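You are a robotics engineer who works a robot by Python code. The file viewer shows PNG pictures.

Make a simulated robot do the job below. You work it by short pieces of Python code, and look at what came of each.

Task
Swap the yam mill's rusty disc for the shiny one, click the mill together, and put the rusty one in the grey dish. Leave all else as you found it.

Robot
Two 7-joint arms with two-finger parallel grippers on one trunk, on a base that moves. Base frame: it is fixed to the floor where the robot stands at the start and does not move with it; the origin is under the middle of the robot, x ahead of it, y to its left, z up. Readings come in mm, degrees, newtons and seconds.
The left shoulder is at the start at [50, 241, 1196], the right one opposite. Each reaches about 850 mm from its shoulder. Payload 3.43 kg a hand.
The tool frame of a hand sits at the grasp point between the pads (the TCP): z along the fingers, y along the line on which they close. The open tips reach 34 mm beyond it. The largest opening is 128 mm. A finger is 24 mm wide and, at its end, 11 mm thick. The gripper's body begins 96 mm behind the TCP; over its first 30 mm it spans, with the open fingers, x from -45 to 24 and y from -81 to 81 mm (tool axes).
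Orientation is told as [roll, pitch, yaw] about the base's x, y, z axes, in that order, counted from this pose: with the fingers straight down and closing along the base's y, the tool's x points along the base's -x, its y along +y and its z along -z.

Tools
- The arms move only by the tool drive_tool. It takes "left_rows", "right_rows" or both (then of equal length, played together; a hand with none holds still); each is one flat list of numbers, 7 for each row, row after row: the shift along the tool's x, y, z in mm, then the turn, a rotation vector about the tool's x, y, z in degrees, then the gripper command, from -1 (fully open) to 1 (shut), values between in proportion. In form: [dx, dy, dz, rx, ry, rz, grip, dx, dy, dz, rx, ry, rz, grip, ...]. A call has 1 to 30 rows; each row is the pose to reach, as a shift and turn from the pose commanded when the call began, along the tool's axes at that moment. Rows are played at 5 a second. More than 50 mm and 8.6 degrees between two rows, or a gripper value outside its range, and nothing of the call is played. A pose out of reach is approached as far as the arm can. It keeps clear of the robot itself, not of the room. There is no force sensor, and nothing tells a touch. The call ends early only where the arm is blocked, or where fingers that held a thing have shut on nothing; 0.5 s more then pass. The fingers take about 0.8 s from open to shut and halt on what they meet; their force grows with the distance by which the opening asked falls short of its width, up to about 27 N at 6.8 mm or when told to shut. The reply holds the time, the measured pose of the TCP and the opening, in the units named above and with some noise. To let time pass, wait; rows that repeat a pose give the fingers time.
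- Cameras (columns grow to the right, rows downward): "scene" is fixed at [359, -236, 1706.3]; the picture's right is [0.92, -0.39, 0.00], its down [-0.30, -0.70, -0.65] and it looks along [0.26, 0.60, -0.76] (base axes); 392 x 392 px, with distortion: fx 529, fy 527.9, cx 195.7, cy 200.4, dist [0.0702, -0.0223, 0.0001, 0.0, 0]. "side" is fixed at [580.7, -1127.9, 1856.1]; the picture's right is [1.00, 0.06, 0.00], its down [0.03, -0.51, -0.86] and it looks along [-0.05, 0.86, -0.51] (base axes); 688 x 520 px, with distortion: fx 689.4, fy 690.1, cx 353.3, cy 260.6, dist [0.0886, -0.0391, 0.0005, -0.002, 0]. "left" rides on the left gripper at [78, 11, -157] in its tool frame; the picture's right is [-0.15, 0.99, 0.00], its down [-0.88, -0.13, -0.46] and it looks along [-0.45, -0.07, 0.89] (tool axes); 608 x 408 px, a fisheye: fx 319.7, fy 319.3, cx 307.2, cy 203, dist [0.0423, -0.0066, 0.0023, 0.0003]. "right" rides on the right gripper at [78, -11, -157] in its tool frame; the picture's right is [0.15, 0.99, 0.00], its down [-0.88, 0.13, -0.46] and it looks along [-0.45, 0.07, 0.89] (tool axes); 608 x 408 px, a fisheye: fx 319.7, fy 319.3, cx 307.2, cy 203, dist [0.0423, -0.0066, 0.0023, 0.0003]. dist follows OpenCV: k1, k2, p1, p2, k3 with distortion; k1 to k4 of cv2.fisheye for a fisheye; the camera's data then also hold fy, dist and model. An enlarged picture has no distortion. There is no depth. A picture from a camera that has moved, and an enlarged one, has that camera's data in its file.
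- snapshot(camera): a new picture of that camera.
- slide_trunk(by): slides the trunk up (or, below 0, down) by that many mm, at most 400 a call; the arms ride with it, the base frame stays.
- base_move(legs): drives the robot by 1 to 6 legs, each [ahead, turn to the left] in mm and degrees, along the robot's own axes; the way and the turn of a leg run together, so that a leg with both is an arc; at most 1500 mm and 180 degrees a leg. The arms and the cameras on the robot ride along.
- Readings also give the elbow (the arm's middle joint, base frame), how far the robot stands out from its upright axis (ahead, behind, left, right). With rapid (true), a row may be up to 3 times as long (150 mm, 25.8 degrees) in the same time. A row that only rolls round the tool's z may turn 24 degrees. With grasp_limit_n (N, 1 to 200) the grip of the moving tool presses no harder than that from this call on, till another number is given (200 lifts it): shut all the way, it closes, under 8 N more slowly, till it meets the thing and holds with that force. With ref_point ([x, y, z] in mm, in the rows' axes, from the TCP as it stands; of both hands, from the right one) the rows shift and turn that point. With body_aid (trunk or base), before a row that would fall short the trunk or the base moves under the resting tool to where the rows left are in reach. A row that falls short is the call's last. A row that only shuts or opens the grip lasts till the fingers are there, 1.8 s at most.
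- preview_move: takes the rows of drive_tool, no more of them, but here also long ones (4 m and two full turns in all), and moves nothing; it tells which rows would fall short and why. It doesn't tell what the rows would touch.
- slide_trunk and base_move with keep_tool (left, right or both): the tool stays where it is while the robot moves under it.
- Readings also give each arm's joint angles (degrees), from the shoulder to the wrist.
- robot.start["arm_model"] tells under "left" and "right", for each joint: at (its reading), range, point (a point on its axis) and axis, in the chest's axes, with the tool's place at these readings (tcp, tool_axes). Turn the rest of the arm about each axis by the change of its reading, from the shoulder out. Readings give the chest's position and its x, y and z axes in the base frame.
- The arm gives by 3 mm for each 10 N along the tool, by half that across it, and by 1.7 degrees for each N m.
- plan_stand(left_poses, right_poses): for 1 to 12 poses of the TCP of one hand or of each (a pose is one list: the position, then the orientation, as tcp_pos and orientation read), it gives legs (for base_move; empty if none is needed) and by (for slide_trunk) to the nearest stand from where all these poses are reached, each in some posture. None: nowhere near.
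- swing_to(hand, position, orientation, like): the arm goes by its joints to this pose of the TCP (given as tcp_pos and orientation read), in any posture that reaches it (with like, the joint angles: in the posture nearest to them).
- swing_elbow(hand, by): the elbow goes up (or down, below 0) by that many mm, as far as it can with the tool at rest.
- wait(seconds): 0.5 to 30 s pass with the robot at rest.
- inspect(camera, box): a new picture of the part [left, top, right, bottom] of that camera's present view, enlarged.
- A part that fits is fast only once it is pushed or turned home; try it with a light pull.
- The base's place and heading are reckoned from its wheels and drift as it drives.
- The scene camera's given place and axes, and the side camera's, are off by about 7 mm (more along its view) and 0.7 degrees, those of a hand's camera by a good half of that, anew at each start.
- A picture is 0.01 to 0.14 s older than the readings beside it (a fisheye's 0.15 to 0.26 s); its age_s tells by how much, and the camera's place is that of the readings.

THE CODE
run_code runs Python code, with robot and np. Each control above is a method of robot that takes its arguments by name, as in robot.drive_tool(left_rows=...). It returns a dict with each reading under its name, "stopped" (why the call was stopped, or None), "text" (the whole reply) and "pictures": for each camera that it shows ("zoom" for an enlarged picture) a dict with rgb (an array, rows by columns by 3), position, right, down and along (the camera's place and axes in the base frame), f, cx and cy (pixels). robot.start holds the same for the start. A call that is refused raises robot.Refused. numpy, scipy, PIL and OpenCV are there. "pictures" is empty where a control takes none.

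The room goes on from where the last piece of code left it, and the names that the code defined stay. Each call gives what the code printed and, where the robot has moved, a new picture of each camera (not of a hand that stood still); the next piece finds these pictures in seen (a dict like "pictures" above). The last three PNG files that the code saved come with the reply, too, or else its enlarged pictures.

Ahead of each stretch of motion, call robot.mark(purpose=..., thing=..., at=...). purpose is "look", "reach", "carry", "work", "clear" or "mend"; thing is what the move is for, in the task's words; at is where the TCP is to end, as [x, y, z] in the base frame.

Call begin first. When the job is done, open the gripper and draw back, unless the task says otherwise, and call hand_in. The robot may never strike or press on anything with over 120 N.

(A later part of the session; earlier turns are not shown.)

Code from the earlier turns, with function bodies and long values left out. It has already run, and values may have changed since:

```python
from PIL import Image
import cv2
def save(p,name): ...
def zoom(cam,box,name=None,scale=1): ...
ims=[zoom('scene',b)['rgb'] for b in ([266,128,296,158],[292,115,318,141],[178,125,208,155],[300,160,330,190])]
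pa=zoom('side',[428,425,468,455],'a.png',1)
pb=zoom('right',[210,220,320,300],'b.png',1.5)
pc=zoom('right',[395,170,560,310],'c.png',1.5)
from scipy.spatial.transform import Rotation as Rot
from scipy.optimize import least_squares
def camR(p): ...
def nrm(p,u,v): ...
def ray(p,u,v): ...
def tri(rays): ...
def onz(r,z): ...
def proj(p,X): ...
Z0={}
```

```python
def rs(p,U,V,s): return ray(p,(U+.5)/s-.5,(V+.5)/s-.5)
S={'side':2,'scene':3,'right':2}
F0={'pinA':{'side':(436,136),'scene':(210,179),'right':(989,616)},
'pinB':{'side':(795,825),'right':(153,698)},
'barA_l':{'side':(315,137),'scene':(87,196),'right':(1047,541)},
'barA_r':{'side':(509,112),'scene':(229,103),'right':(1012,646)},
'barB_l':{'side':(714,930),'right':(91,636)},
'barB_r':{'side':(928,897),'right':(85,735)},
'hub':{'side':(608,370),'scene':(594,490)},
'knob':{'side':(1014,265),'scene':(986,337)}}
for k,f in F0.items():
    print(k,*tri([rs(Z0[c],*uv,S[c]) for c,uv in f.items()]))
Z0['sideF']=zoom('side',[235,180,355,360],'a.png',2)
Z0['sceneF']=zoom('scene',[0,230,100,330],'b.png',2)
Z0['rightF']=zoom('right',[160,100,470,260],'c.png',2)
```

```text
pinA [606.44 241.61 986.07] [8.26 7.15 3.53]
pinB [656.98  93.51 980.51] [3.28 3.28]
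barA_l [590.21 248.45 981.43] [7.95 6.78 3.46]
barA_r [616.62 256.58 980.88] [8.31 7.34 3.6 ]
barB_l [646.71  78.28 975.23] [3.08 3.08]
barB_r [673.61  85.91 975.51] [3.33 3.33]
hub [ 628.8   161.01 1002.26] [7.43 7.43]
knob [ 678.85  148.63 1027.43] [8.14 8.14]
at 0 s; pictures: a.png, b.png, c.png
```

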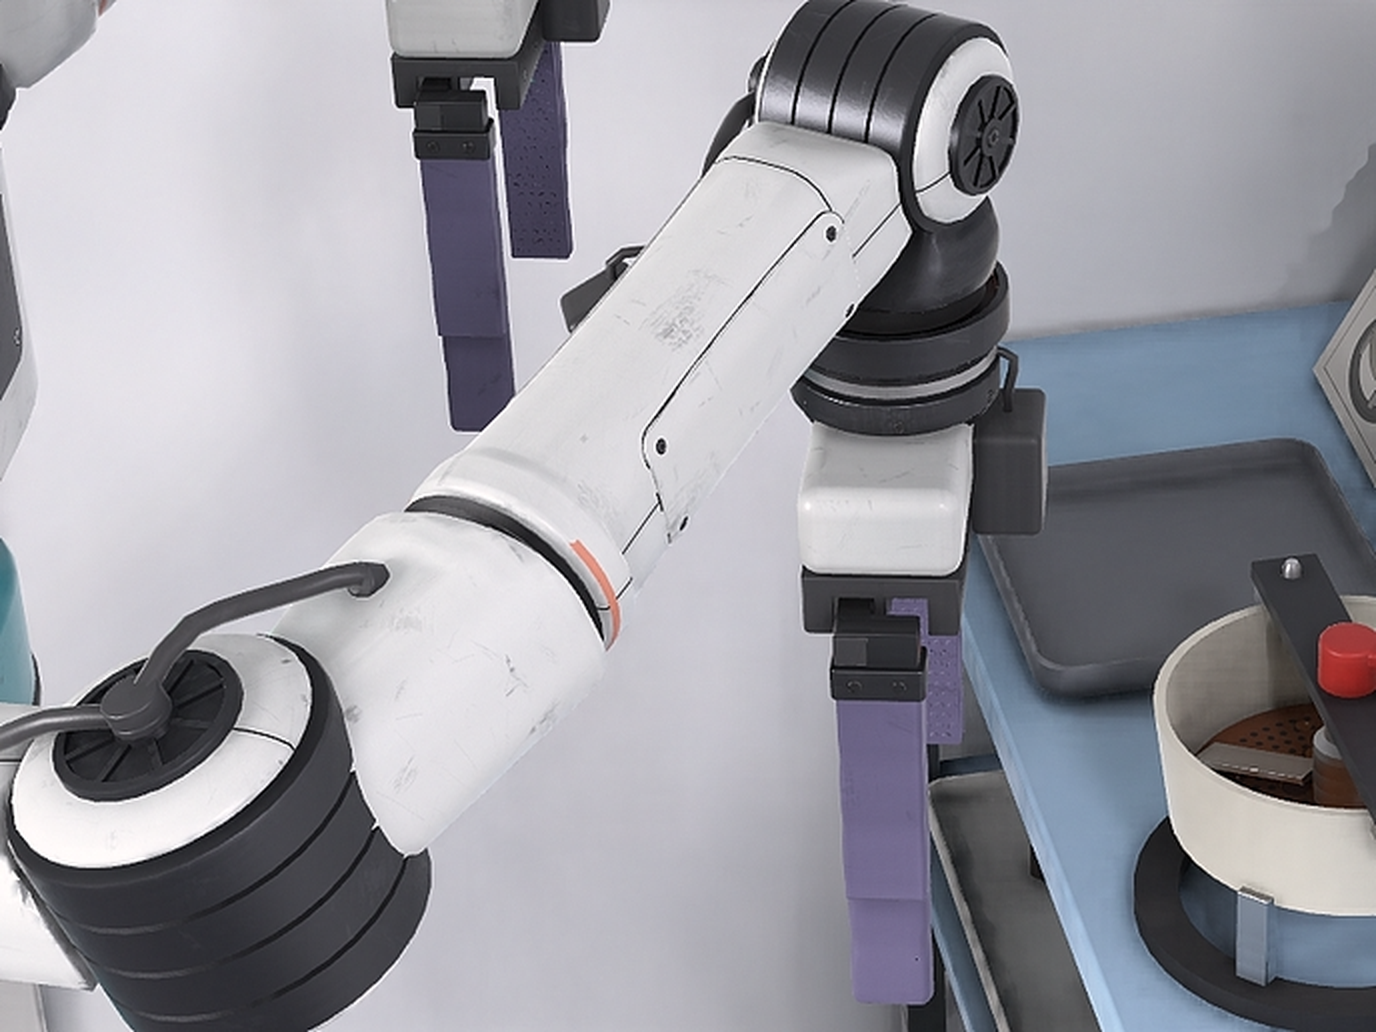

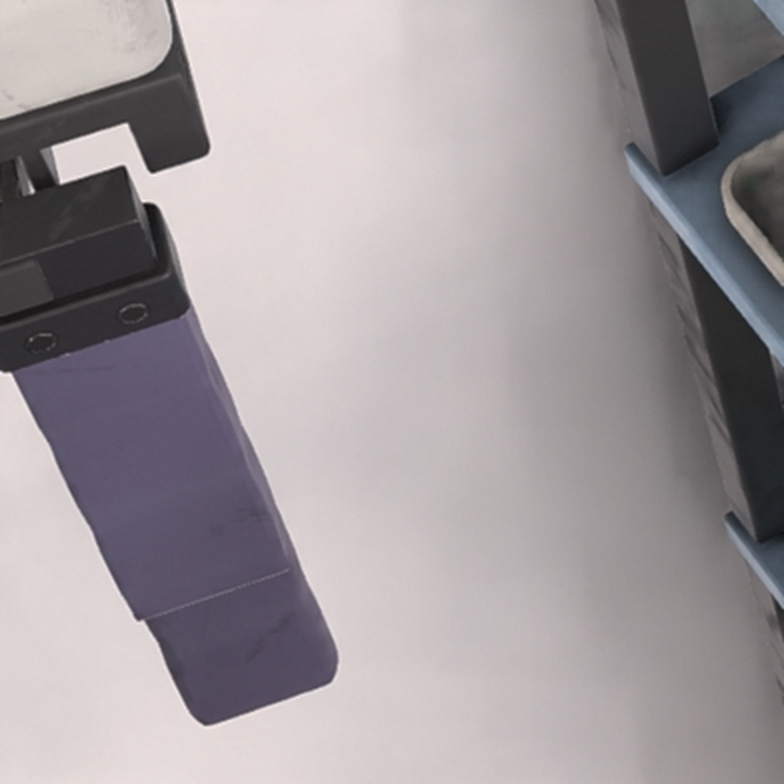

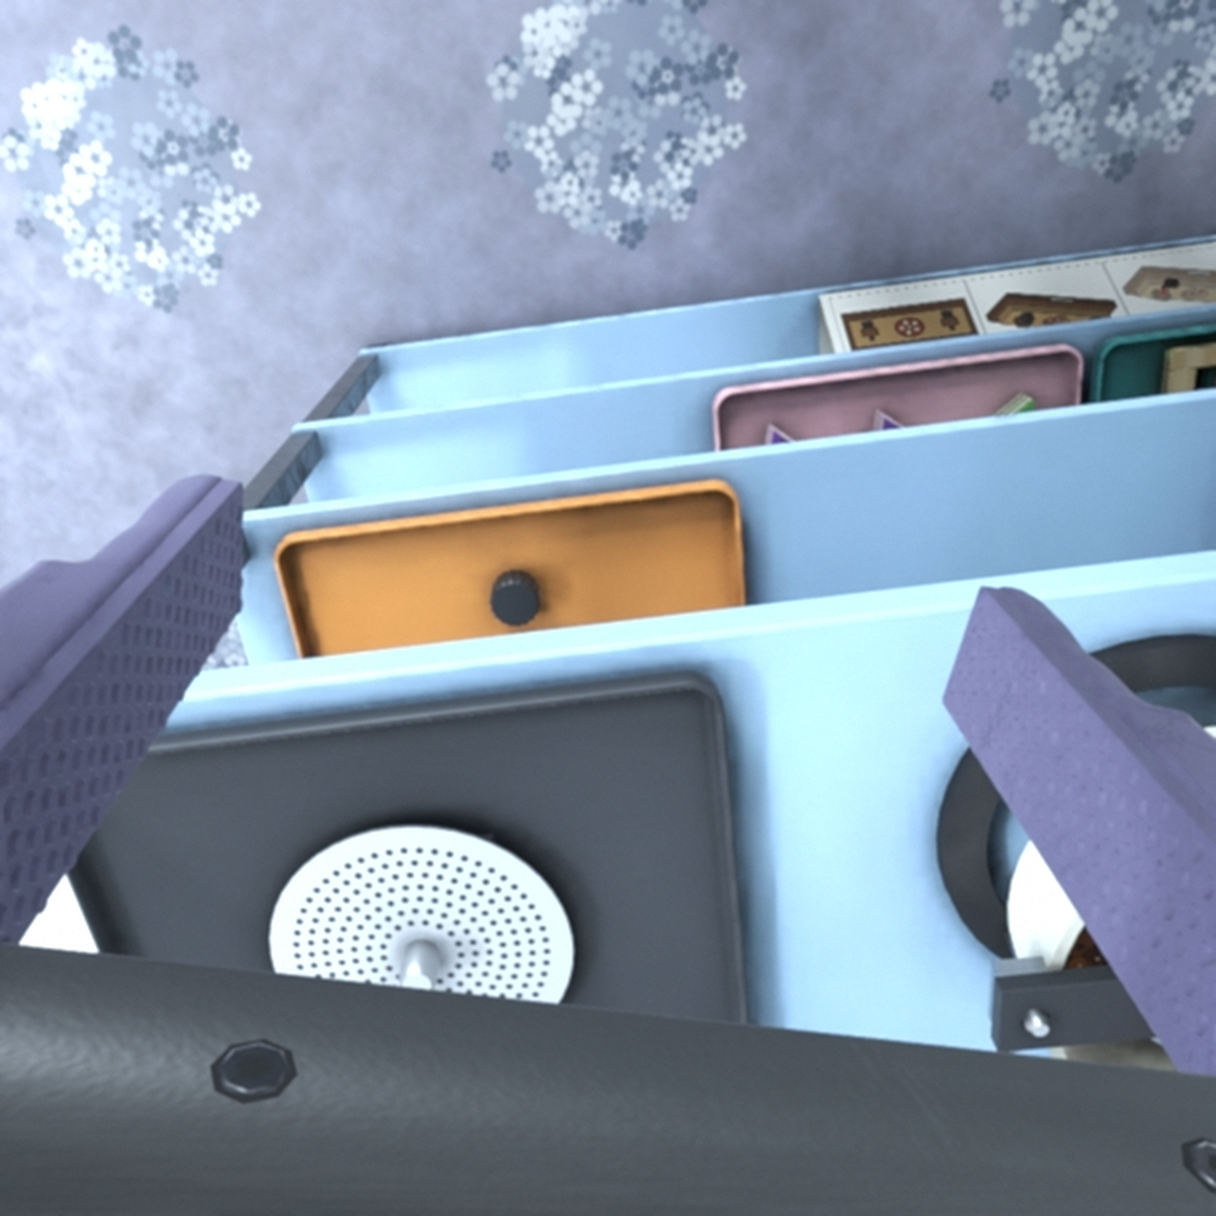

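```python
for i in range(3):
    r=robot.snapshot(camera='right'); print(r.keys(), r['text']); print(r['pictures']['right']['position'],r['pictures']['right']['along'])
Z0['sideS']=zoom('side',[330,145,540,340],'a.png',2)
Z0['sceneS']=zoom('scene',[50,10,390,350],'b.png',3)
Z0['leftS']=zoom('left',[170,60,570,310],'c.png',2)
print(robot.preview_move(left_rows=[0,0,0,0,0,0,-1]))
```

```text
dict_keys(['stopped', 'text', 'taken', 'pictures']) taken
[ 403.7 -107.9 1272.3] [ 0.45  0.07 -0.89]
dict_keys(['stopped', 'text', 'taken', 'pictures']) taken
[ 403.7 -107.9 1272.3] [ 0.45  0.07 -0.89]
dict_keys(['stopped', 'text', 'taken', 'pictures']) taken
[ 403.7 -107.9 1272.3] [ 0.45  0.07 -0.89]
{'stopped': None, 'text': 'every row is in reach', 'every row is in reach': '', 'pictures': {}}
at 0 s; pictures: scene, side, a.png, b.png, c.png
```

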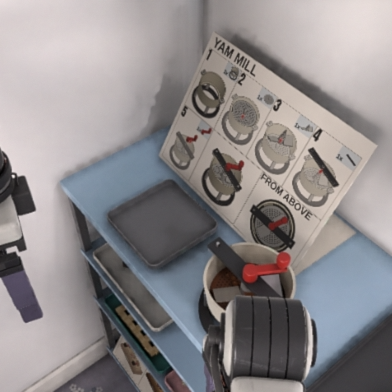

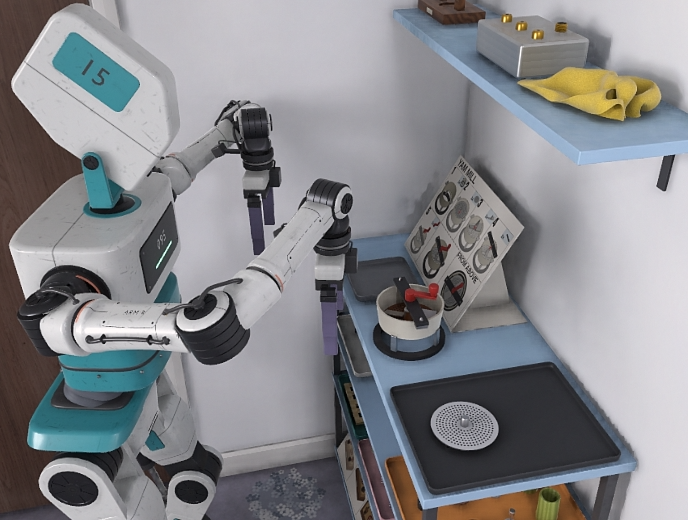

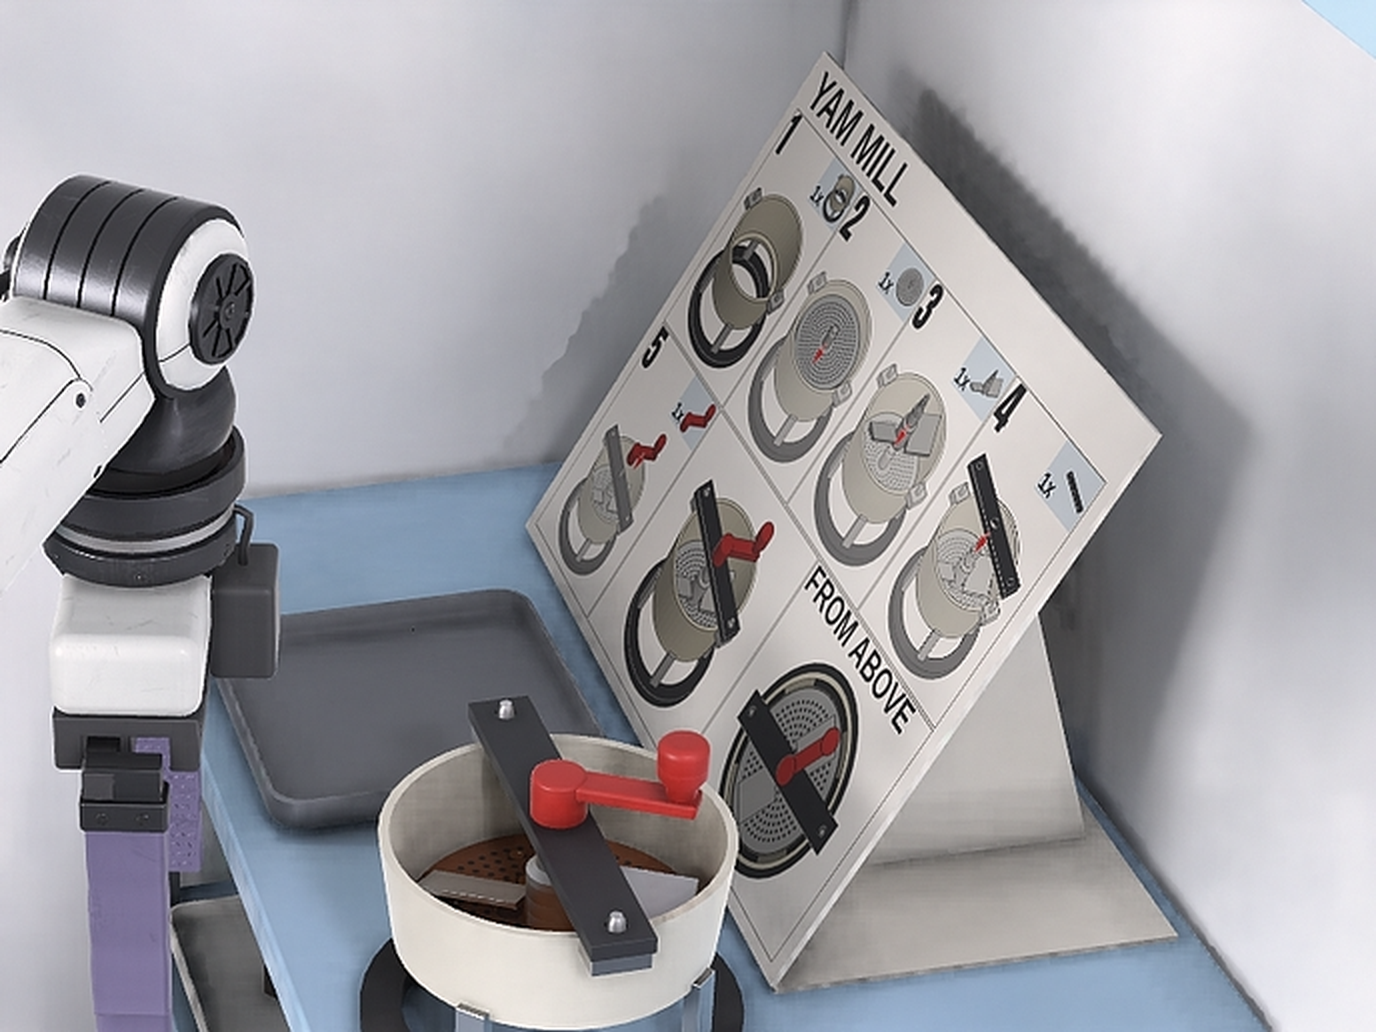

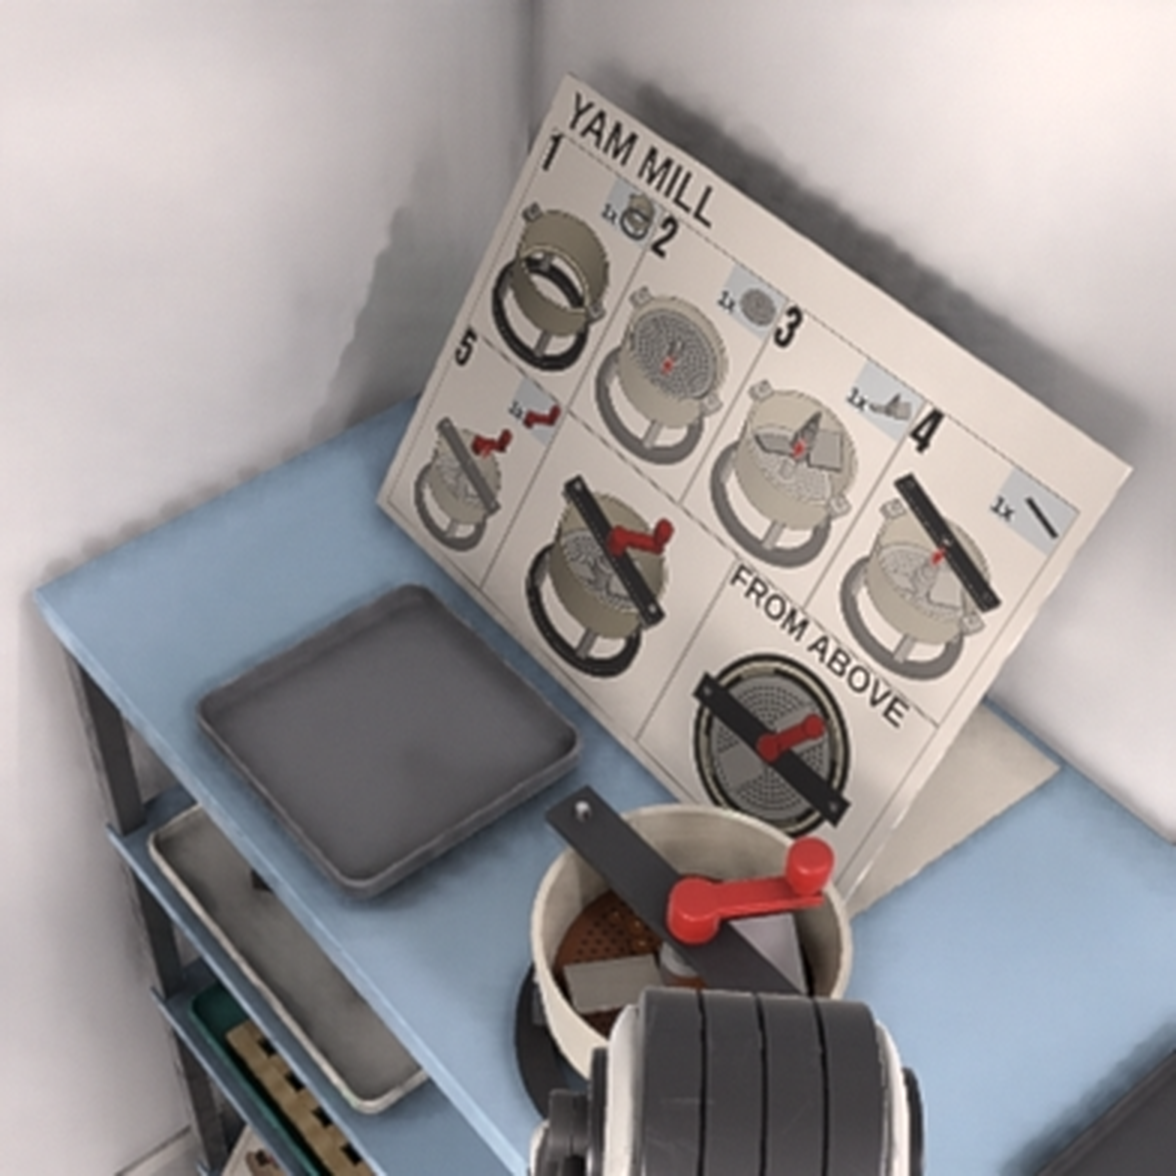

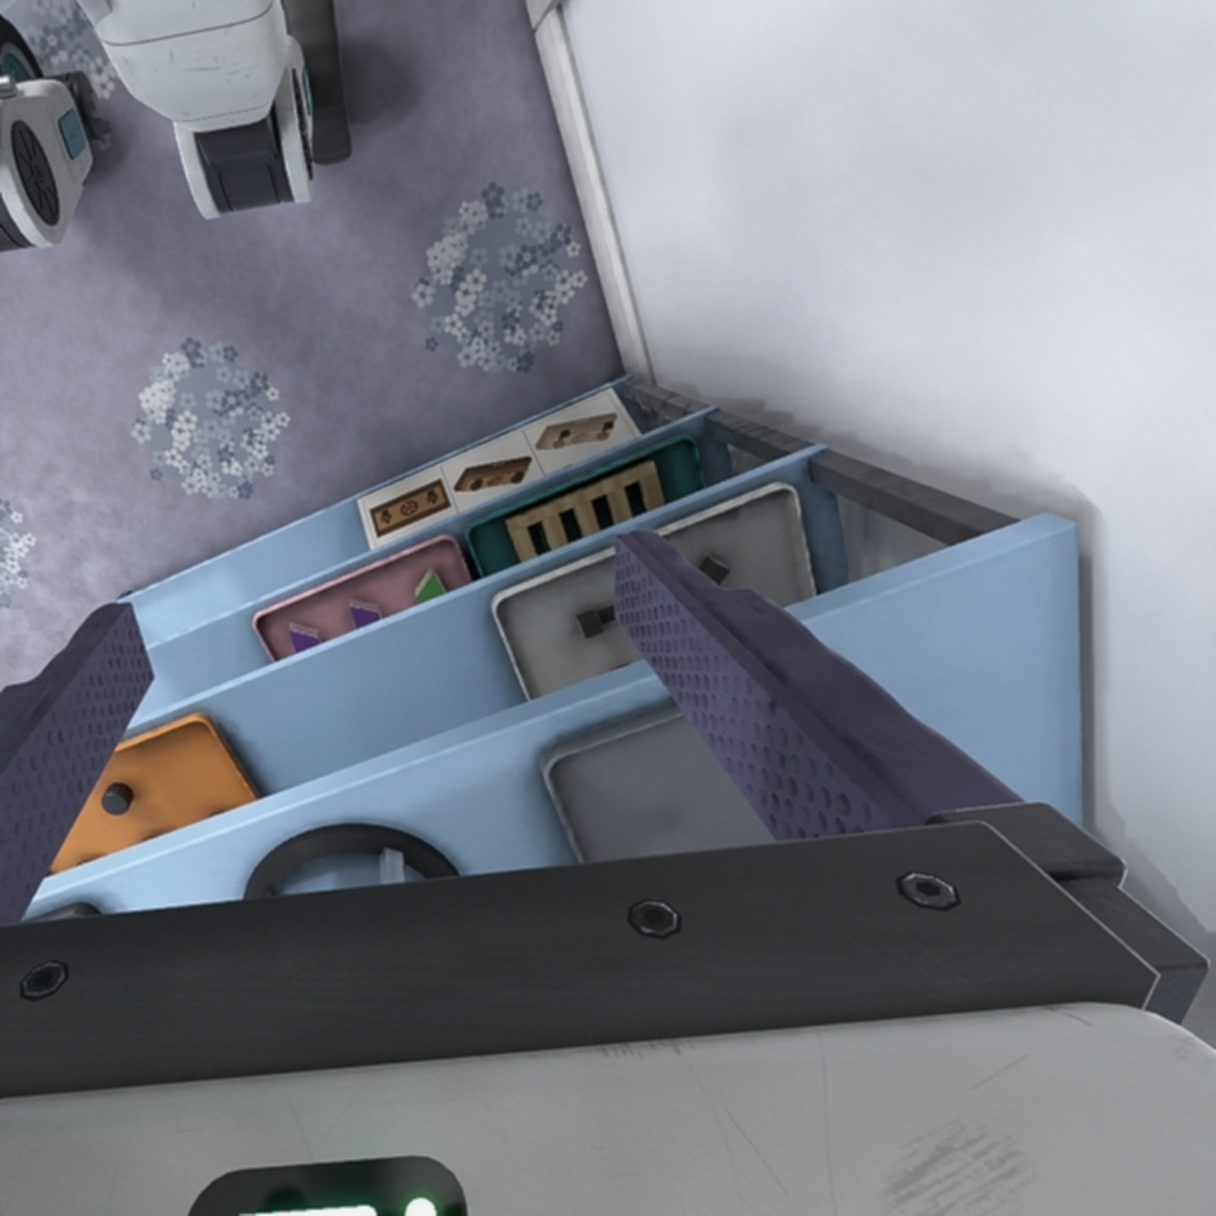

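```python
R0=np.diag([-1.,1,-1])
def ori2R(o): return Rot.from_euler('xyz',o,degrees=True).as_matrix()@R0
def R2ori(R): return Rot.from_matrix(R@R0.T).as_euler('xyz',degrees=True)
def rv(v): return Rot.from_rotvec(np.radians(v)).as_matrix()
ST=[]   # states
def add_state(r,ep):
    s={'ep':ep}
    for h in('left','right'):
        s[h]=(np.array(r[h+'_tcp_pos'],float),ori2R(r[h+'_orientation']),float(r[h+'_width']))
    ST.append(s); return len(ST)-1
add_state(robot.start,0)
for h in('left','right'):
    p=robot.start['pictures'][h]; t,R,w=ST[0][h]
    print(h,R.T@(p['position']-t),'\n',np.round(R.T@camR(p),4).tolist())
OBS=[]
def ob(name,cam,p,U,V,s=1,st=None,sig=1.5):
    st=len(ST)-1 if st is None else st
    d=nrm(p,(U+.5)/s-.5,(V+.5)/s-.5)
    OBS.append(dict(n=name,cam=cam,o=np.array(p['position'],float),R=camR(p),d=d,st=st,sig=np.hypot(sig/s/p['f'],1e-4)))
for k,f in F0.items():
    for c,uv in f.items(): ob(k,c,Z0[c],*uv,S[c],sig=3 if k in('hub','knob') else 1.5)
for k,a,b in [('shTL',(825,52),(568,73)),('shTR',(1157,430),(1130,468)),('shBL',(526,527),(376,499)),('shFoot',(1176,937),(1061,767)),('shI1',(1104,481),(1078,511)),('shI2',(934,731),(938,728))]:
    ob(k,'side',Z0['sideS'],*a,2,sig=2); ob(k,'scene',Z0['sceneS'],*b,3,sig=2)
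ob('tabFL','scene',Z0['sceneS'],36,596,3,sig=3); ob('tabFL','left',Z0['leftS'],1076,524,2,sig=3)
ob('sh2FL','scene',Z0['sceneF'],630,144,2,sig=4); ob('sh2FL','left',Z0['leftS'],826,447,2,sig=2)
ob('sh3FL','scene',Z0['sceneF'],730,513,2,sig=4); ob('sh3FL','left',Z0['leftS'],717,408,2,sig=2)
ob('lowknob','left',Z0['leftS'],116,800,2,sig=2); ob('lowknob','right',Z0['rightF'],514,603,2,sig=2)
ob('lowwheel','left',Z0['leftS'],409,508,2,sig=1.5); ob('lowwheel','right',Z0['rightF'],909,327,2,sig=1.5)
# finger tip corners: name = T:hand:fingerside:xside:in/out
ob('T:left:+:+:i','side',Z0['sideF'],512,256,2,sig=2); ob('T:left:+:-:i','side',Z0['sideF'],571,259,2,sig=2)
ob('T:left:-:+:o','side',Z0['sideF'],452,429,2,sig=2)
ob('T:right:-:+:o','side',Z0['sideF'],855,1001,2,sig=2); ob('T:right:-:-:o','side',Z0['sideF'],931,1005,2,sig=2)
ob('T:right:+:-:i','side',Z0['sideF'],962,744,2,sig=2)
ob('T:left:-:+:o','scene',Z0['sceneF'],200,728,2,sig=4); ob('T:left:-:-:o','scene',Z0['sceneF'],337,681,2,sig=4)
ob('T:right:+:+:i','right',Z0['rightF'],981,587,2,sig=3); ob('T:right:+:-:i','right',Z0['rightF'],943,697,2,sig=3)
ob('T:right:-:+:i','right',Z0['rightF'],243,483,2,sig=3); ob('T:right:-:-:i','right',Z0['rightF'],241,610,2,sig=3)
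ob('T:left:+:+:i','left',Z0['leftS'],615,536,2,sig=3); ob('T:left:+:-:i','left',Z0['leftS'],616,619,2,sig=3)
ob('T:left:-:+:i','left',Z0['leftS'],131,603,2,sig=3); ob('T:left:-:-:i','left',Z0['leftS'],154,676,2,sig=3)
CAMS=['scene','side','left','right']
SOL={}
def tipt(n,w,g):
    _,h,fs,xs,io=n.split(':'); fs=1 if fs=='+' else -1; xs=1 if xs=='+' else -1
    return h,np.array([xs*(12+g[0]),fs*(w/2+g[1]+(0 if io=='i' else 9+g[3])),34+g[2]])
def corr_ray(o,P):
    c=P['cam'][o['cam']]; pos=o['o']+o['R']@c[:3]; R=o['R']@rv(c[3:])
    if o['cam'] in('left','right'):
        e=P['st'].get((o['st'],o['cam']))
        if e is not None:
            t=ST[o['st']][o['cam']][0]; Q=rv(e[3:]); pos=t+e[:3]+Q@(pos-t); R=Q@R
        if ST[o['st']]['ep']==0: Q=rv([0,0,P['b'][2]]); pos=Q@pos+[P['b'][0],P['b'][1],0]; R=Q@R
    else:
        Q=rv([0,0,P['b'][2]]); pos=Q@pos+[P['b'][0],P['b'][1],0]; R=Q@R
    return pos,R
EXTRA=[]
def BA(verbose=True):
    names=sorted({o['n'] for o in OBS if not o['n'].startswith('T:')})
    names=[n for n in names if sum(o['n']==n for o in OBS)>=2]
    obs=[o for o in OBS if o['n'] in names or o['n'].startswith('T:')]
    sk=sorted({(o['st'],o['cam']) for o in obs if o['cam'] in('left','right')}|{(o['st'],o['n'].split(':')[1]) for o in obs if o['n'][:2] in('T:','H:')})
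    moved=any(s['ep']>0 for s in ST)
    def unpack(x):
        P={'cam':{c:x[6*i:6*i+6] for i,c in enumerate(CAMS)},'g':x[24:28],'b':x[28:31]}
        P['st']={k:x[31+6*i:37+6*i] for i,k in enumerate(sk)}; m=31+6*len(sk)
        P['X']={n:x[m+3*i:m+3*i+3] for i,n in enumerate(names)}; return P
    x0=np.zeros(31+6*len(sk)+3*len(names)); P=unpack(x0)
    if SOL:
        for c in CAMS: P['cam'][c][:]=SOL['cam'][c]
        P['g'][:]=SOL['g']; P['b'][:]=SOL['b']
    for n in names:
        if SOL and n in SOL['X']: P['X'][n][:]=SOL['X'][n]; continue
        rr=[]
        for o in obs:
            if o['n']==n:
                pos,R=corr_ray(o,P); d=R@o['d']
                if n.startswith('H:'):
                    t,Rt,w=ST[o['st']][n.split(':')[1]]; pos=Rt.T@(pos-t); d=Rt.T@d
                rr.append((pos,d))
        P['X'][n][:]=tri(rr)[0]
    def res(x):
        P=unpack(x); r=[]
        for o in obs:
            n=o['n']
            if n[:2] in('T:','H:'):
                h=n.split(':')[1]; t,Rt,w=ST[o['st']][h]
                q=tipt(n,w,P['g'])[1] if n[0]=='T' else P['X'][n]
                e=P['st'][(o['st'],h)]; X=t+e[:3]+rv(e[3:])@Rt@q
                if ST[o['st']]['ep']==0: X=rv([0,0,P['b'][2]])@X+[P['b'][0],P['b'][1],0]
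            else: X=P['X'][n]
            pos,R=corr_ray(o,P); v=R.T@(X-pos); v/=np.linalg.norm(v)
            r.append((v-o['d'])/o['sig'])
        for c in CAMS: r.append(P['cam'][c]/(np.array([5,5,8,.5,.5,.5])*(1 if c in('scene','side') else .55)))
        r.append(P['g']/[.7,.5,.7,2]); r.append(P['b']/(np.array([5,5,.7]) if moved else .01))
        for k in sk: r.append(P['st'][k]/[.4,.4,.4,.08,.08,.08])
        for f in EXTRA: r.append(np.atleast_1d(f(P['X'])))
        return np.concatenate(r)
    s=least_squares(res,x0,x_scale='jac',max_nfev=15)
    SOL.update(unpack(s.x)); C=np.linalg.inv(s.jac.T@s.jac); SD=unpack(np.sqrt(np.diag(C))); SOL['sd']=SD
    if verbose:
        print('cost',s.cost,'n',len(obs))
        for c in CAMS: print(c,SOL['cam'][c],SD['cam'][c])
        print('g',SOL['g'],'b',SOL['b'])
        for n in names: print(n,SOL['X'][n],SD['X'][n])
    for i,o in enumerate(obs):
        e=np.linalg.norm(s.fun[3*i:3*i+3])
        if e>2.5: print('  big',o['n'],o['cam'],o['st'],round(e,1))
EXTRA.append(lambda X:(X['pinA'][2]-X['pinB'][2])/.1)
EXTRA.append(lambda X:(X['barA_l'][2]+X['barA_r'][2]-X['barB_l'][2]-X['barB_r'][2])/.4)
import time; t0=time.time(); BA(); print(time.time()-t0)
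```

```text
left [  77.88   10.96 -156.12] 
 [[-0.1466, -0.8803, -0.4511], [0.9892, -0.131, -0.0659], [-0.0011, -0.4559, 0.89]]
right [  77.7  -11.3 -157.7] 
 [[0.1447, -0.88, -0.4525], [0.9895, 0.1286, 0.0663], [-0.0002, -0.4573, 0.8893]]
cost 15.980894949217149 n 57
scene [  4.74  -4.12 -11.46  -0.03   0.02  -0.27] [3.26 2.55 2.6  0.19 0.21 0.18]
side [-1.65  2.25  7.95 -0.16 -0.11  0.52] [2.83 3.2  4.9  0.13 0.11 0.16]
left [-1.04 -0.07  0.9  -0.1  -0.14 -0.21] [0.95 0.89 1.75 0.2  0.22 0.18]
right [-6.87  0.23  5.17 -0.19  0.08  0.18] [0.72 0.78 1.42 0.18 0.17 0.12]
g [-0.37  0.55 -0.08  0.28] b [-0.  0. -0.]
barA_l [591.92 243.66 980.09] [0.96 1.51 1.57]
barA_r [618.2  251.25 979.93] [1.05 1.6  1.65]
barB_l [641.6   64.42 979.95] [1.02 1.03 1.56]
barB_r [668.03  71.95 980.07] [1.11 1.09 1.62]
hub [629.58 158.42 999.74] [1.05 1.58 1.72]
knob [ 679.69  145.4  1025.64] [1.2  1.67 1.78]
lowknob [ 674.54 -110.29  623.83] [4.27 1.92 8.57]
lowwheel [541.78 244.95 109.4 ] [ 4.2   4.75 17.19]
pinA [608.02 236.21 985.27] [1.   1.49 1.57]
pinB [651.68  79.15 985.28] [1.05 1.07 1.57]
sh2FL [405.4  603.11 609.02] [ 2.81  9.74 14.14]
sh3FL [405.07 602.06 378.82] [ 3.44 11.32 20.03]
shBL [623.71 587.1  874.6 ] [1.85 6.62 4.73]
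shFoot [910.59 226.3  875.48] [2.72 3.47 3.57]
shI1 [ 851.7   220.21 1110.75] [2.15 2.98 2.56]
shI2 [790.04 204.72 995.81] [1.93 2.77 2.71]
shTL [ 766.29  615.26 1136.98] [2.47 6.75 3.54]
shTR [ 869.08  214.65 1137.58] [2.22 3.01 2.54]
tabFL [400.   605.55 860.23] [ 2.81  9.61 10.2 ]
0.9220881462097168
at 0 s; pictures: none, as the robot has not moved
```

```python
def cpic(cam,p,st=None):
    st=len(ST)-1 if st is None else st
    pos,R=corr_ray(dict(cam=cam,o=np.array(p['position'],float),R=camR(p),st=st),SOL)
    q=dict(p); q['position']=pos; q['right'],q['down'],q['along']=R.T; return q
def cr(cam,p,U,V,s=1,st=None): return rs(cpic(cam,p,st),U,V,s)
def circ(c,r,n=72):
    a=np.linspace(0,2*np.pi,n); return np.c_[c[0]+r*np.cos(a),c[1]+r*np.sin(a),np.full(n,c[2])]
def overlay(cam,p,curves,name,s=2,st=None):
    q=cpic(cam,p,st); im=np.array(Image.fromarray(p['rgb']).resize((int(p['rgb'].shape[1]*s),int(p['rgb'].shape[0]*s)),Image.LANCZOS))
    cols=[(0,255,0),(255,255,0),(0,255,255),(255,0,255),(255,128,0)]
    for i,c in enumerate(curves):
        uv=(proj(q,c)+.5)*s-.5
        if len(uv)==1: cv2.drawMarker(im,tuple(np.round(uv[0]).astype(int).tolist()),cols[i%5],cv2.MARKER_CROSS,14,1)
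        else: cv2.polylines(im,[np.round(uv*16).astype(np.int32)],False,cols[i%5],1,cv2.LINE_AA,4)
    Image.fromarray(im).save(name)
sp=robot.start['pictures']['side']
Z0['disc']=zoom('side',[410,385,520,468])
print('peg top',*tri([cr('side',Z0['disc'],516,301,1.5),cr('right',pb,461,617,1.5)]))
print('disc centre',*tri([cr('side',Z0['disc'],511,371,1.5),cr('right',pb,474,543,1.5)]))
A=np.radians(14.5); u=np.array([np.cos(A),np.sin(A),0]); v=np.array([-np.sin(A),np.cos(A),0])
def sh(X): return np.array([X@u,X@v,X[2]])
for n,uv in dict(FR=(422,501),BR=(636,461),trayFL=(390,389),trayBL=(553,362),trayBR=(622,453),trayFR=(432,490)).items():
    X=onz(cr('side',sp,*uv),872 if n in('FR','BR') else 885); print(n,X,sh(X))
for n,uv in dict(d1=(193,708),d2=(411,578),d3=(585,742),d4=(362,890)).items():
    X=onz(cr('scene',Z0['sceneS'],*uv,3),885); print(n,X,sh(X))
X=onz(cr('scene',Z0['sceneS'],36,596,3),872); print('tabFL',X,sh(X))
for z in(1350,1400,1450,1500):
    print(z,[sh(onz(cr('side',sp,*uv),z)) for uv in((393,10),(580,151))])
M=(SOL['X']['pinA']+SOL['X']['pinB'])/2; print(M,sh(M))
Z0['mill']=zoom('side',[360,265,465,370])
overlay('side',Z0['mill'],[circ([*M[:2],z],r) for z,r in((972,73),(872,83),(880,83),(918,66),(1000,11.5),(981,11.5))],'a.png',2)
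```

```text
peg top [ 731.31 -131.57  907.97] [0.05 0.05]
disc centre [ 731.42 -131.29  887.73] [0.51 0.51]
FR [ 645.41 -300.65  872.  ] [ 549.58 -452.67  872.  ]
BR [1037.28 -188.65  872.  ] [ 957.01 -442.36  872.  ]
trayFL [588.06 -33.68 885.  ] [ 560.89 -179.85  885.  ]
trayBL [938.43  69.84 885.  ] [ 926.03 -167.35  885.  ]
trayBR [1011.81 -183.44  885.  ] [ 933.65 -430.94  885.  ]
trayFR [ 662.61 -287.56  885.  ] [ 569.51 -444.31  885.  ]
d1 [461.82 455.1  885.  ] [561.06 324.97 885.  ]
d2 [616.72 503.11 885.  ] [723.04 332.67 885.  ]
d3 [662.4  343.16 885.  ] [727.22 166.38 885.  ]
d4 [509.22 297.53 885.  ] [567.5  160.56 885.  ]
tabFL [399.05 591.23 872.  ] [534.38 472.49 872.  ]
1350 [array([ 903.7 , 1185.96, 1350.  ]), array([ 932.66, -119.03, 1350.  ])]
1400 [array([ 841.26,  944.25, 1400.  ]), array([ 867.33, -230.26, 1400.  ])]
1450 [array([ 778.83,  702.55, 1450.  ]), array([ 802.01, -341.49, 1450.  ])]
1500 [array([ 716.4 ,  460.84, 1500.  ]), array([ 736.68, -452.71, 1500.  ])]
[629.85 157.68 985.27] [649.27  -5.05 985.27]
at 0 s; pictures: a.png
```

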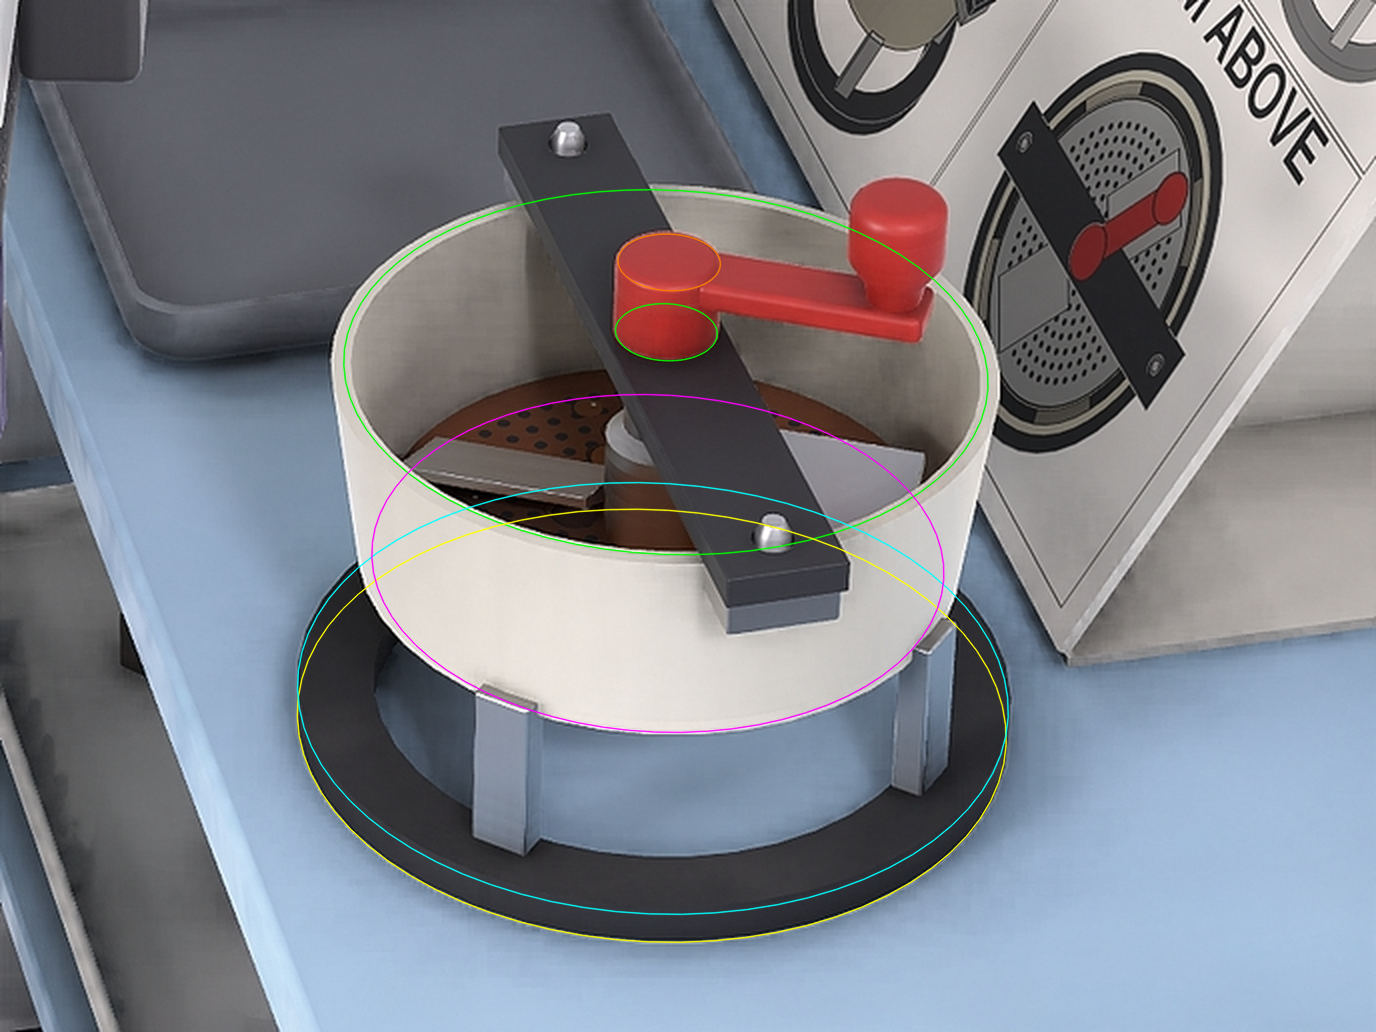

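```python
A=np.radians(15.7); u=np.array([np.cos(A),np.sin(A),0]); v=np.array([-np.sin(A),np.cos(A),0])
for uv in((537,40),(623,365)): print('baseboard',sh(onz(cr('left',Z0['leftS'],*uv,2),0)))
AM=robot.start['arm_model']
def FK(h,q):
    m=AM[h]; P=[np.array(p,float) for p in m['point']]; Ax=[np.array(a,float) for a in m['axis']]; t=np.array(m['tcp'],float); R=np.array(m['tool_axes']).T
    for i in range(7):
        Q=rv(Ax[i]/np.linalg.norm(Ax[i])*(q[i]-m['at'][i]))
        for j in range(i+1,7): P[j]=P[i]+Q@(P[j]-P[i]); Ax[j]=Q@Ax[j]
        t=P[i]+Q@(t-P[i]); R=Q@R
    return t,R,P
for e in(2,10,20,30,40,50,60):
    q=list(AM['left']['at']); q[3]=e; t,R,P=FK('left',q); print(e,np.linalg.norm(P[5]-P[1]))
print(robot.plan_stand(left_poses=[[630,158,1007,0,0,-74],[630,158,960,0,0,-14],[731,-131,924,0,0,-14],[731,-131,1040,0,0,-14],[562,400,915,0,0,-14]],right_poses=[[630,158,1018,0,0,-14],[630,158,1080,0,0,-14]])['text'])
Z0['leftB']=zoom('left',[60,0,400,130],'a.png',2)
Z0['sideR']=zoom('side',[0,0,400,520],'b.png',2)
```

```text
baseboard [103.55 479.48   0.  ]
baseboard [543.16 477.84   0.  ]
2 610.4935608404837
10 611.0560148841093
20 607.5748425821022
30 599.4709147026977
40 586.8059589286189
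50 569.676450219533
60 548.2128848882369
legs: None
by: None
at 0 s; pictures: scene, side, a.png, b.png
```

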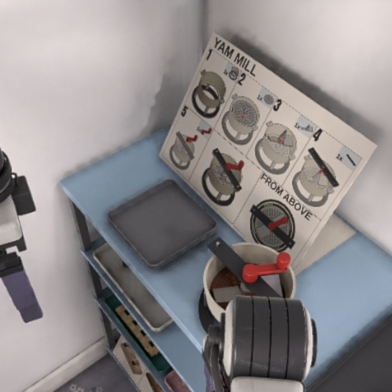

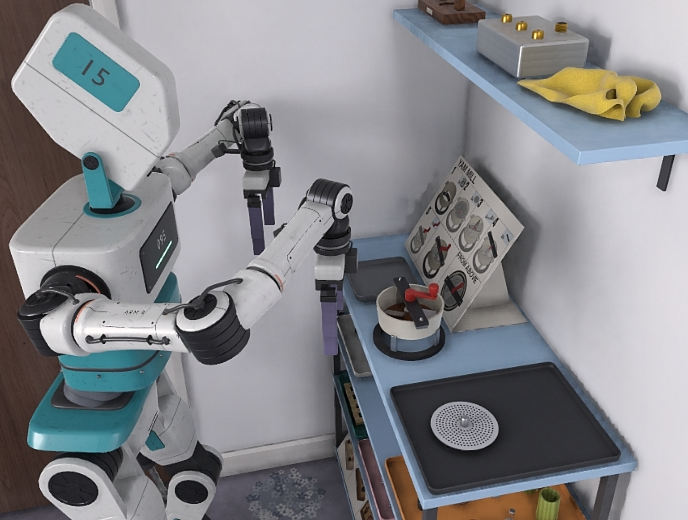

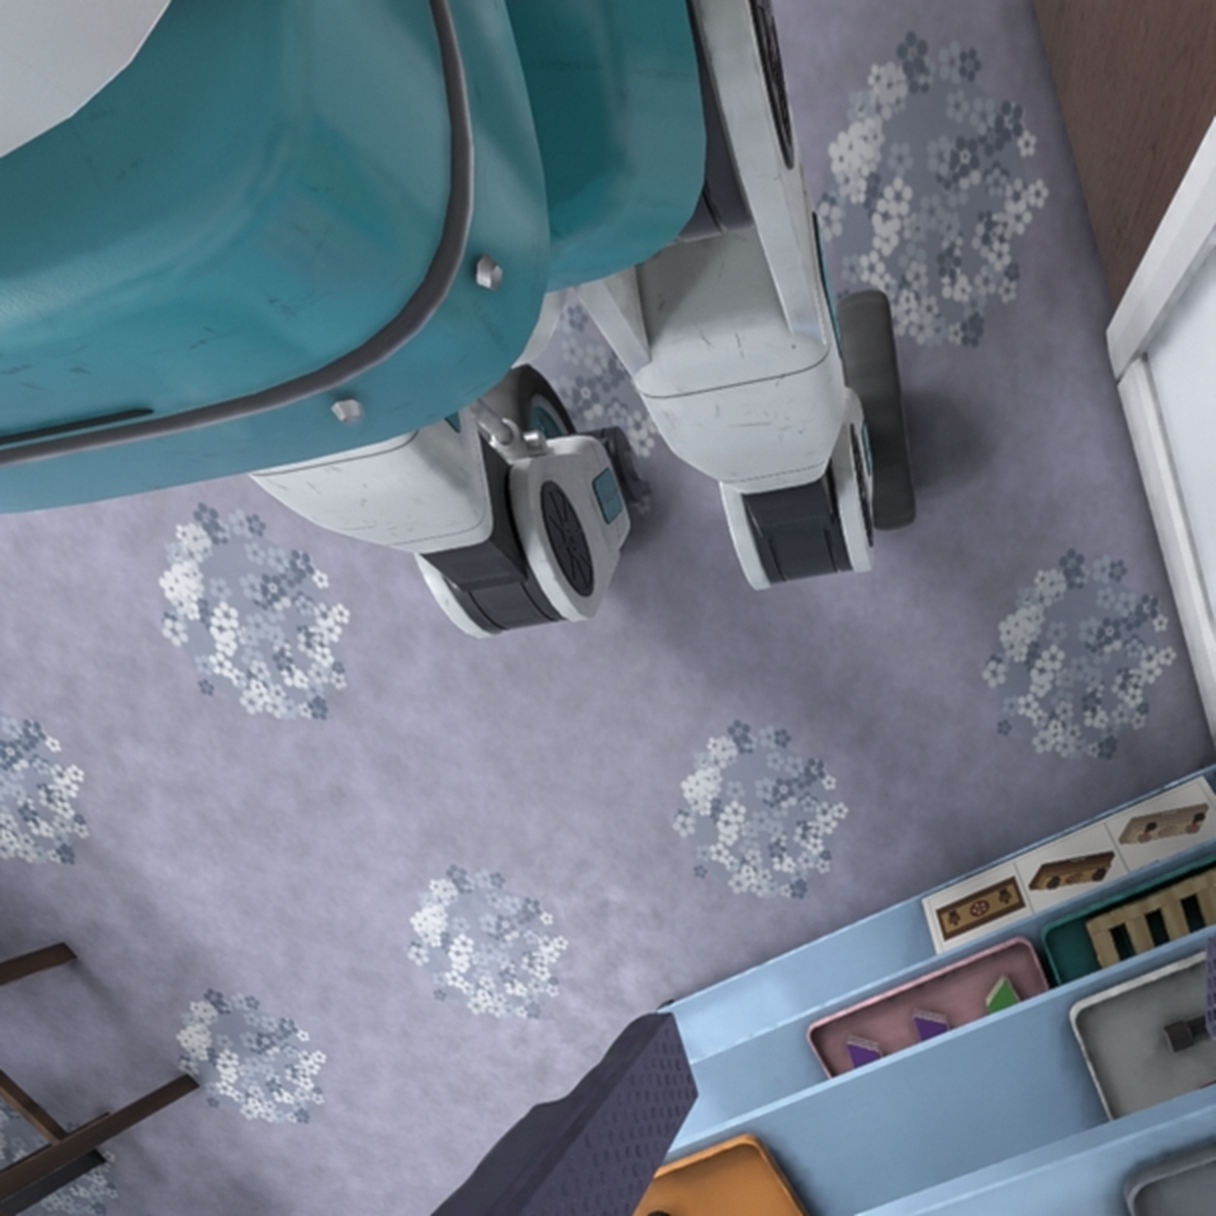

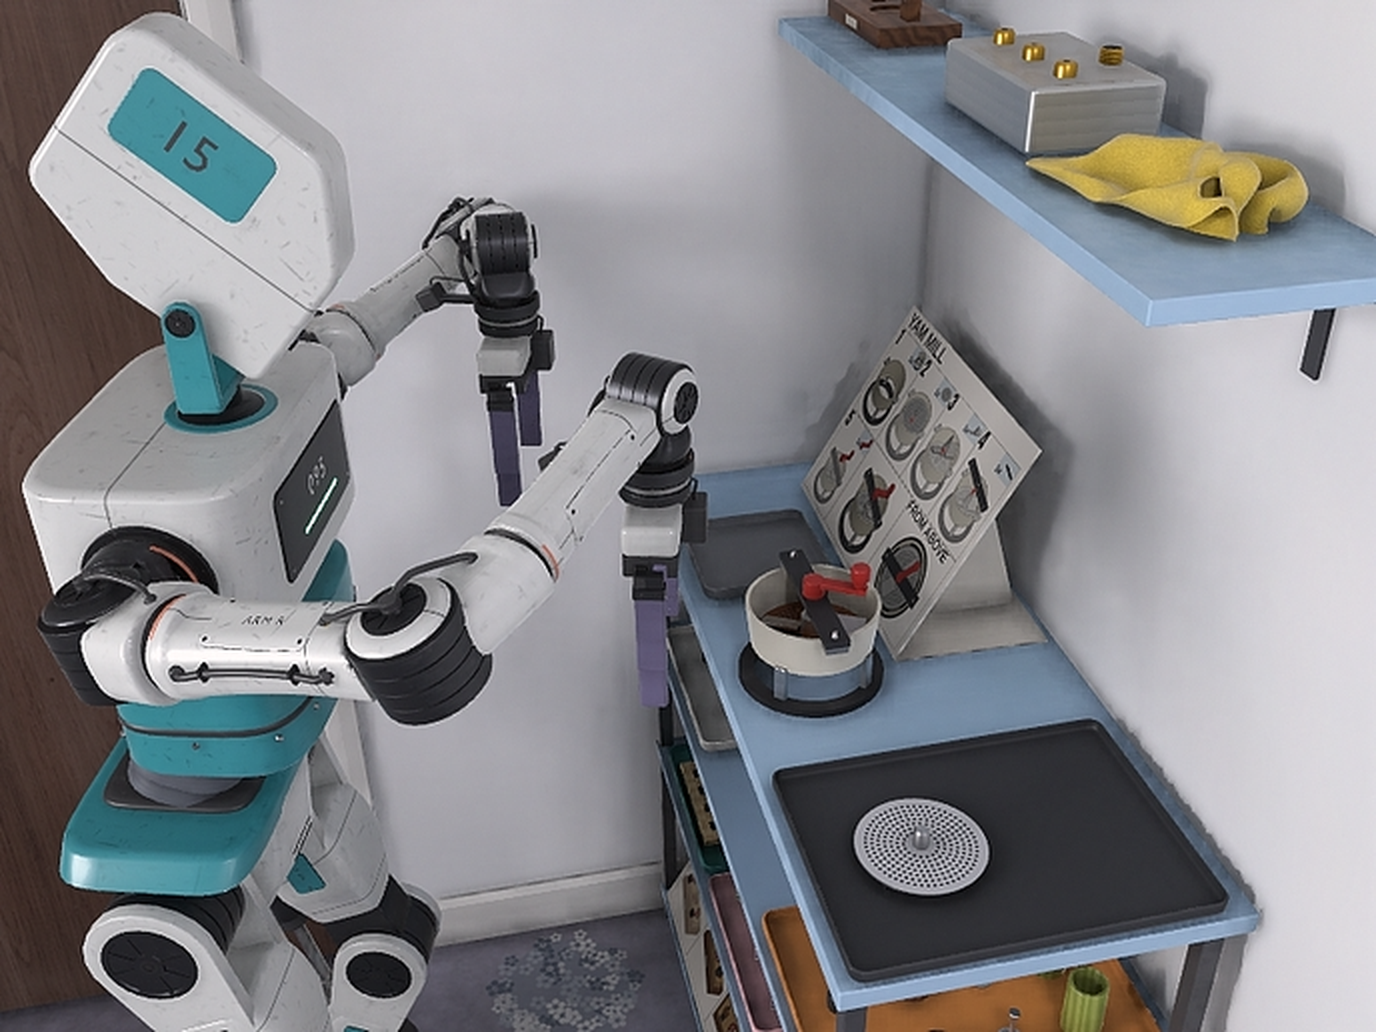

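```python
def rel(t0,R0_,t,R,g):
    return [*(R0_.T@(np.array(t,float)-t0)),*np.degrees(Rot.from_matrix(R0_.T@R).as_rotvec()),g]
def prev(h,poses):
    t0,Rr,w=ST[-1][h]; rows=[]
    for t,o in poses: rows+=rel(t0,Rr,t,ori2R(o),-1)
    return robot.preview_move(**{h+'_rows':[float(x) for x in rows]})['text']
for ah in(380,430,480):
    for lat in(60,100,130,160):
        print(ah,lat,'L:',prev('left',[([430,100,1050],[0,0,-30]),([ah,-lat,1040],[0,0,-30]),([ah,-lat,924],[0,0,-30])])[:150])
        print(ah,lat,'R:',prev('right',[([ah,lat,1080],[0,0,-14]),([ah,lat,1016],[0,0,-14])])[:150])
```

```text
380 60 L: every row is in reach
380 60 R: every row is in reach
380 100 L: left hand would fall short: row 2, 3 (row 2: the arm would meet the other arm; short by 42.0 mm and 0.0 degrees; another posture of the arm reaches th
380 100 R: every row is in reach
380 130 L: left hand would fall short: row 2, 3 (row 2: the arm would meet the other arm; short by 74.0 mm and 0.0 degrees; another posture of the arm reaches th
380 130 R: every row is in reach
380 160 L: left hand would fall short: row 2, 3 (row 2: the arm would meet the other arm; short by 105.0 mm and 0.0 degrees; another posture of the arm reaches t
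380 160 R: every row is in reach
430 60 L: left hand would fall short: row 2, 3 (row 2: the arm would meet the other arm; short by 54.0 mm and 0.0 degrees; another posture of the arm reaches th
430 60 R: every row is in reach
430 100 L: left hand would fall short: row 2, 3 (row 2: the arm would meet the other arm; short by 94.0 mm and 0.0 degrees; another posture of the arm reaches th
430 100 R: every row is in reach
430 130 L: left hand would fall short: row 2, 3 (row 2: the arm would meet the other arm; short by 125.0 mm and 0.0 degrees; another posture of the arm reaches t
430 130 R: every row is in reach
430 160 L: left hand would fall short: row 2, 3 (row 2: the arm would meet the other arm; short by 155.0 mm and 0.0 degrees; no clear posture reaches the last po
430 160 R: right hand would fall short: row 1, 2 (row 1: the arm would meet the robot's body; short by 14.0 mm and 1.0 degrees; no clear posture reaches the last
480 60 L: left hand would fall short: row 2, 3 (row 2: the arm would meet the other arm; short by 73.0 mm and 0.0 degrees; no clear posture reaches the last pos
480 60 R: every row is in reach
480 100 L: left hand would fall short: row 2, 3 (row 2: the arm would meet the other arm; short by 109.0 mm and 0.0 degrees; no clear posture reaches the last po
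480 100 R: every row is in reach
480 130 L: left hand would fall short: row 2, 3 (row 2: the arm would meet the other arm; short by 140.0 mm and 0.0 degrees; no clear posture reaches the last po
480 130 R: right hand would fall short: row 1 (row 1: the arm would meet the robot's body; short by 6.0 mm and 0.0 degrees; another posture of the arm reaches th
480 160 L: left hand would fall short: row 2, 3 (row 2: the arm would meet the other arm; short by 169.0 mm and 0.0 degrees; no clear posture reaches the last po
480 160 R: right hand would fall short: row 1, 2 (row 1: the arm would meet the robot's body; short by 38.0 mm and 2.0 degrees; no clear posture reaches the last
at 0 s; pictures: scene, side
```

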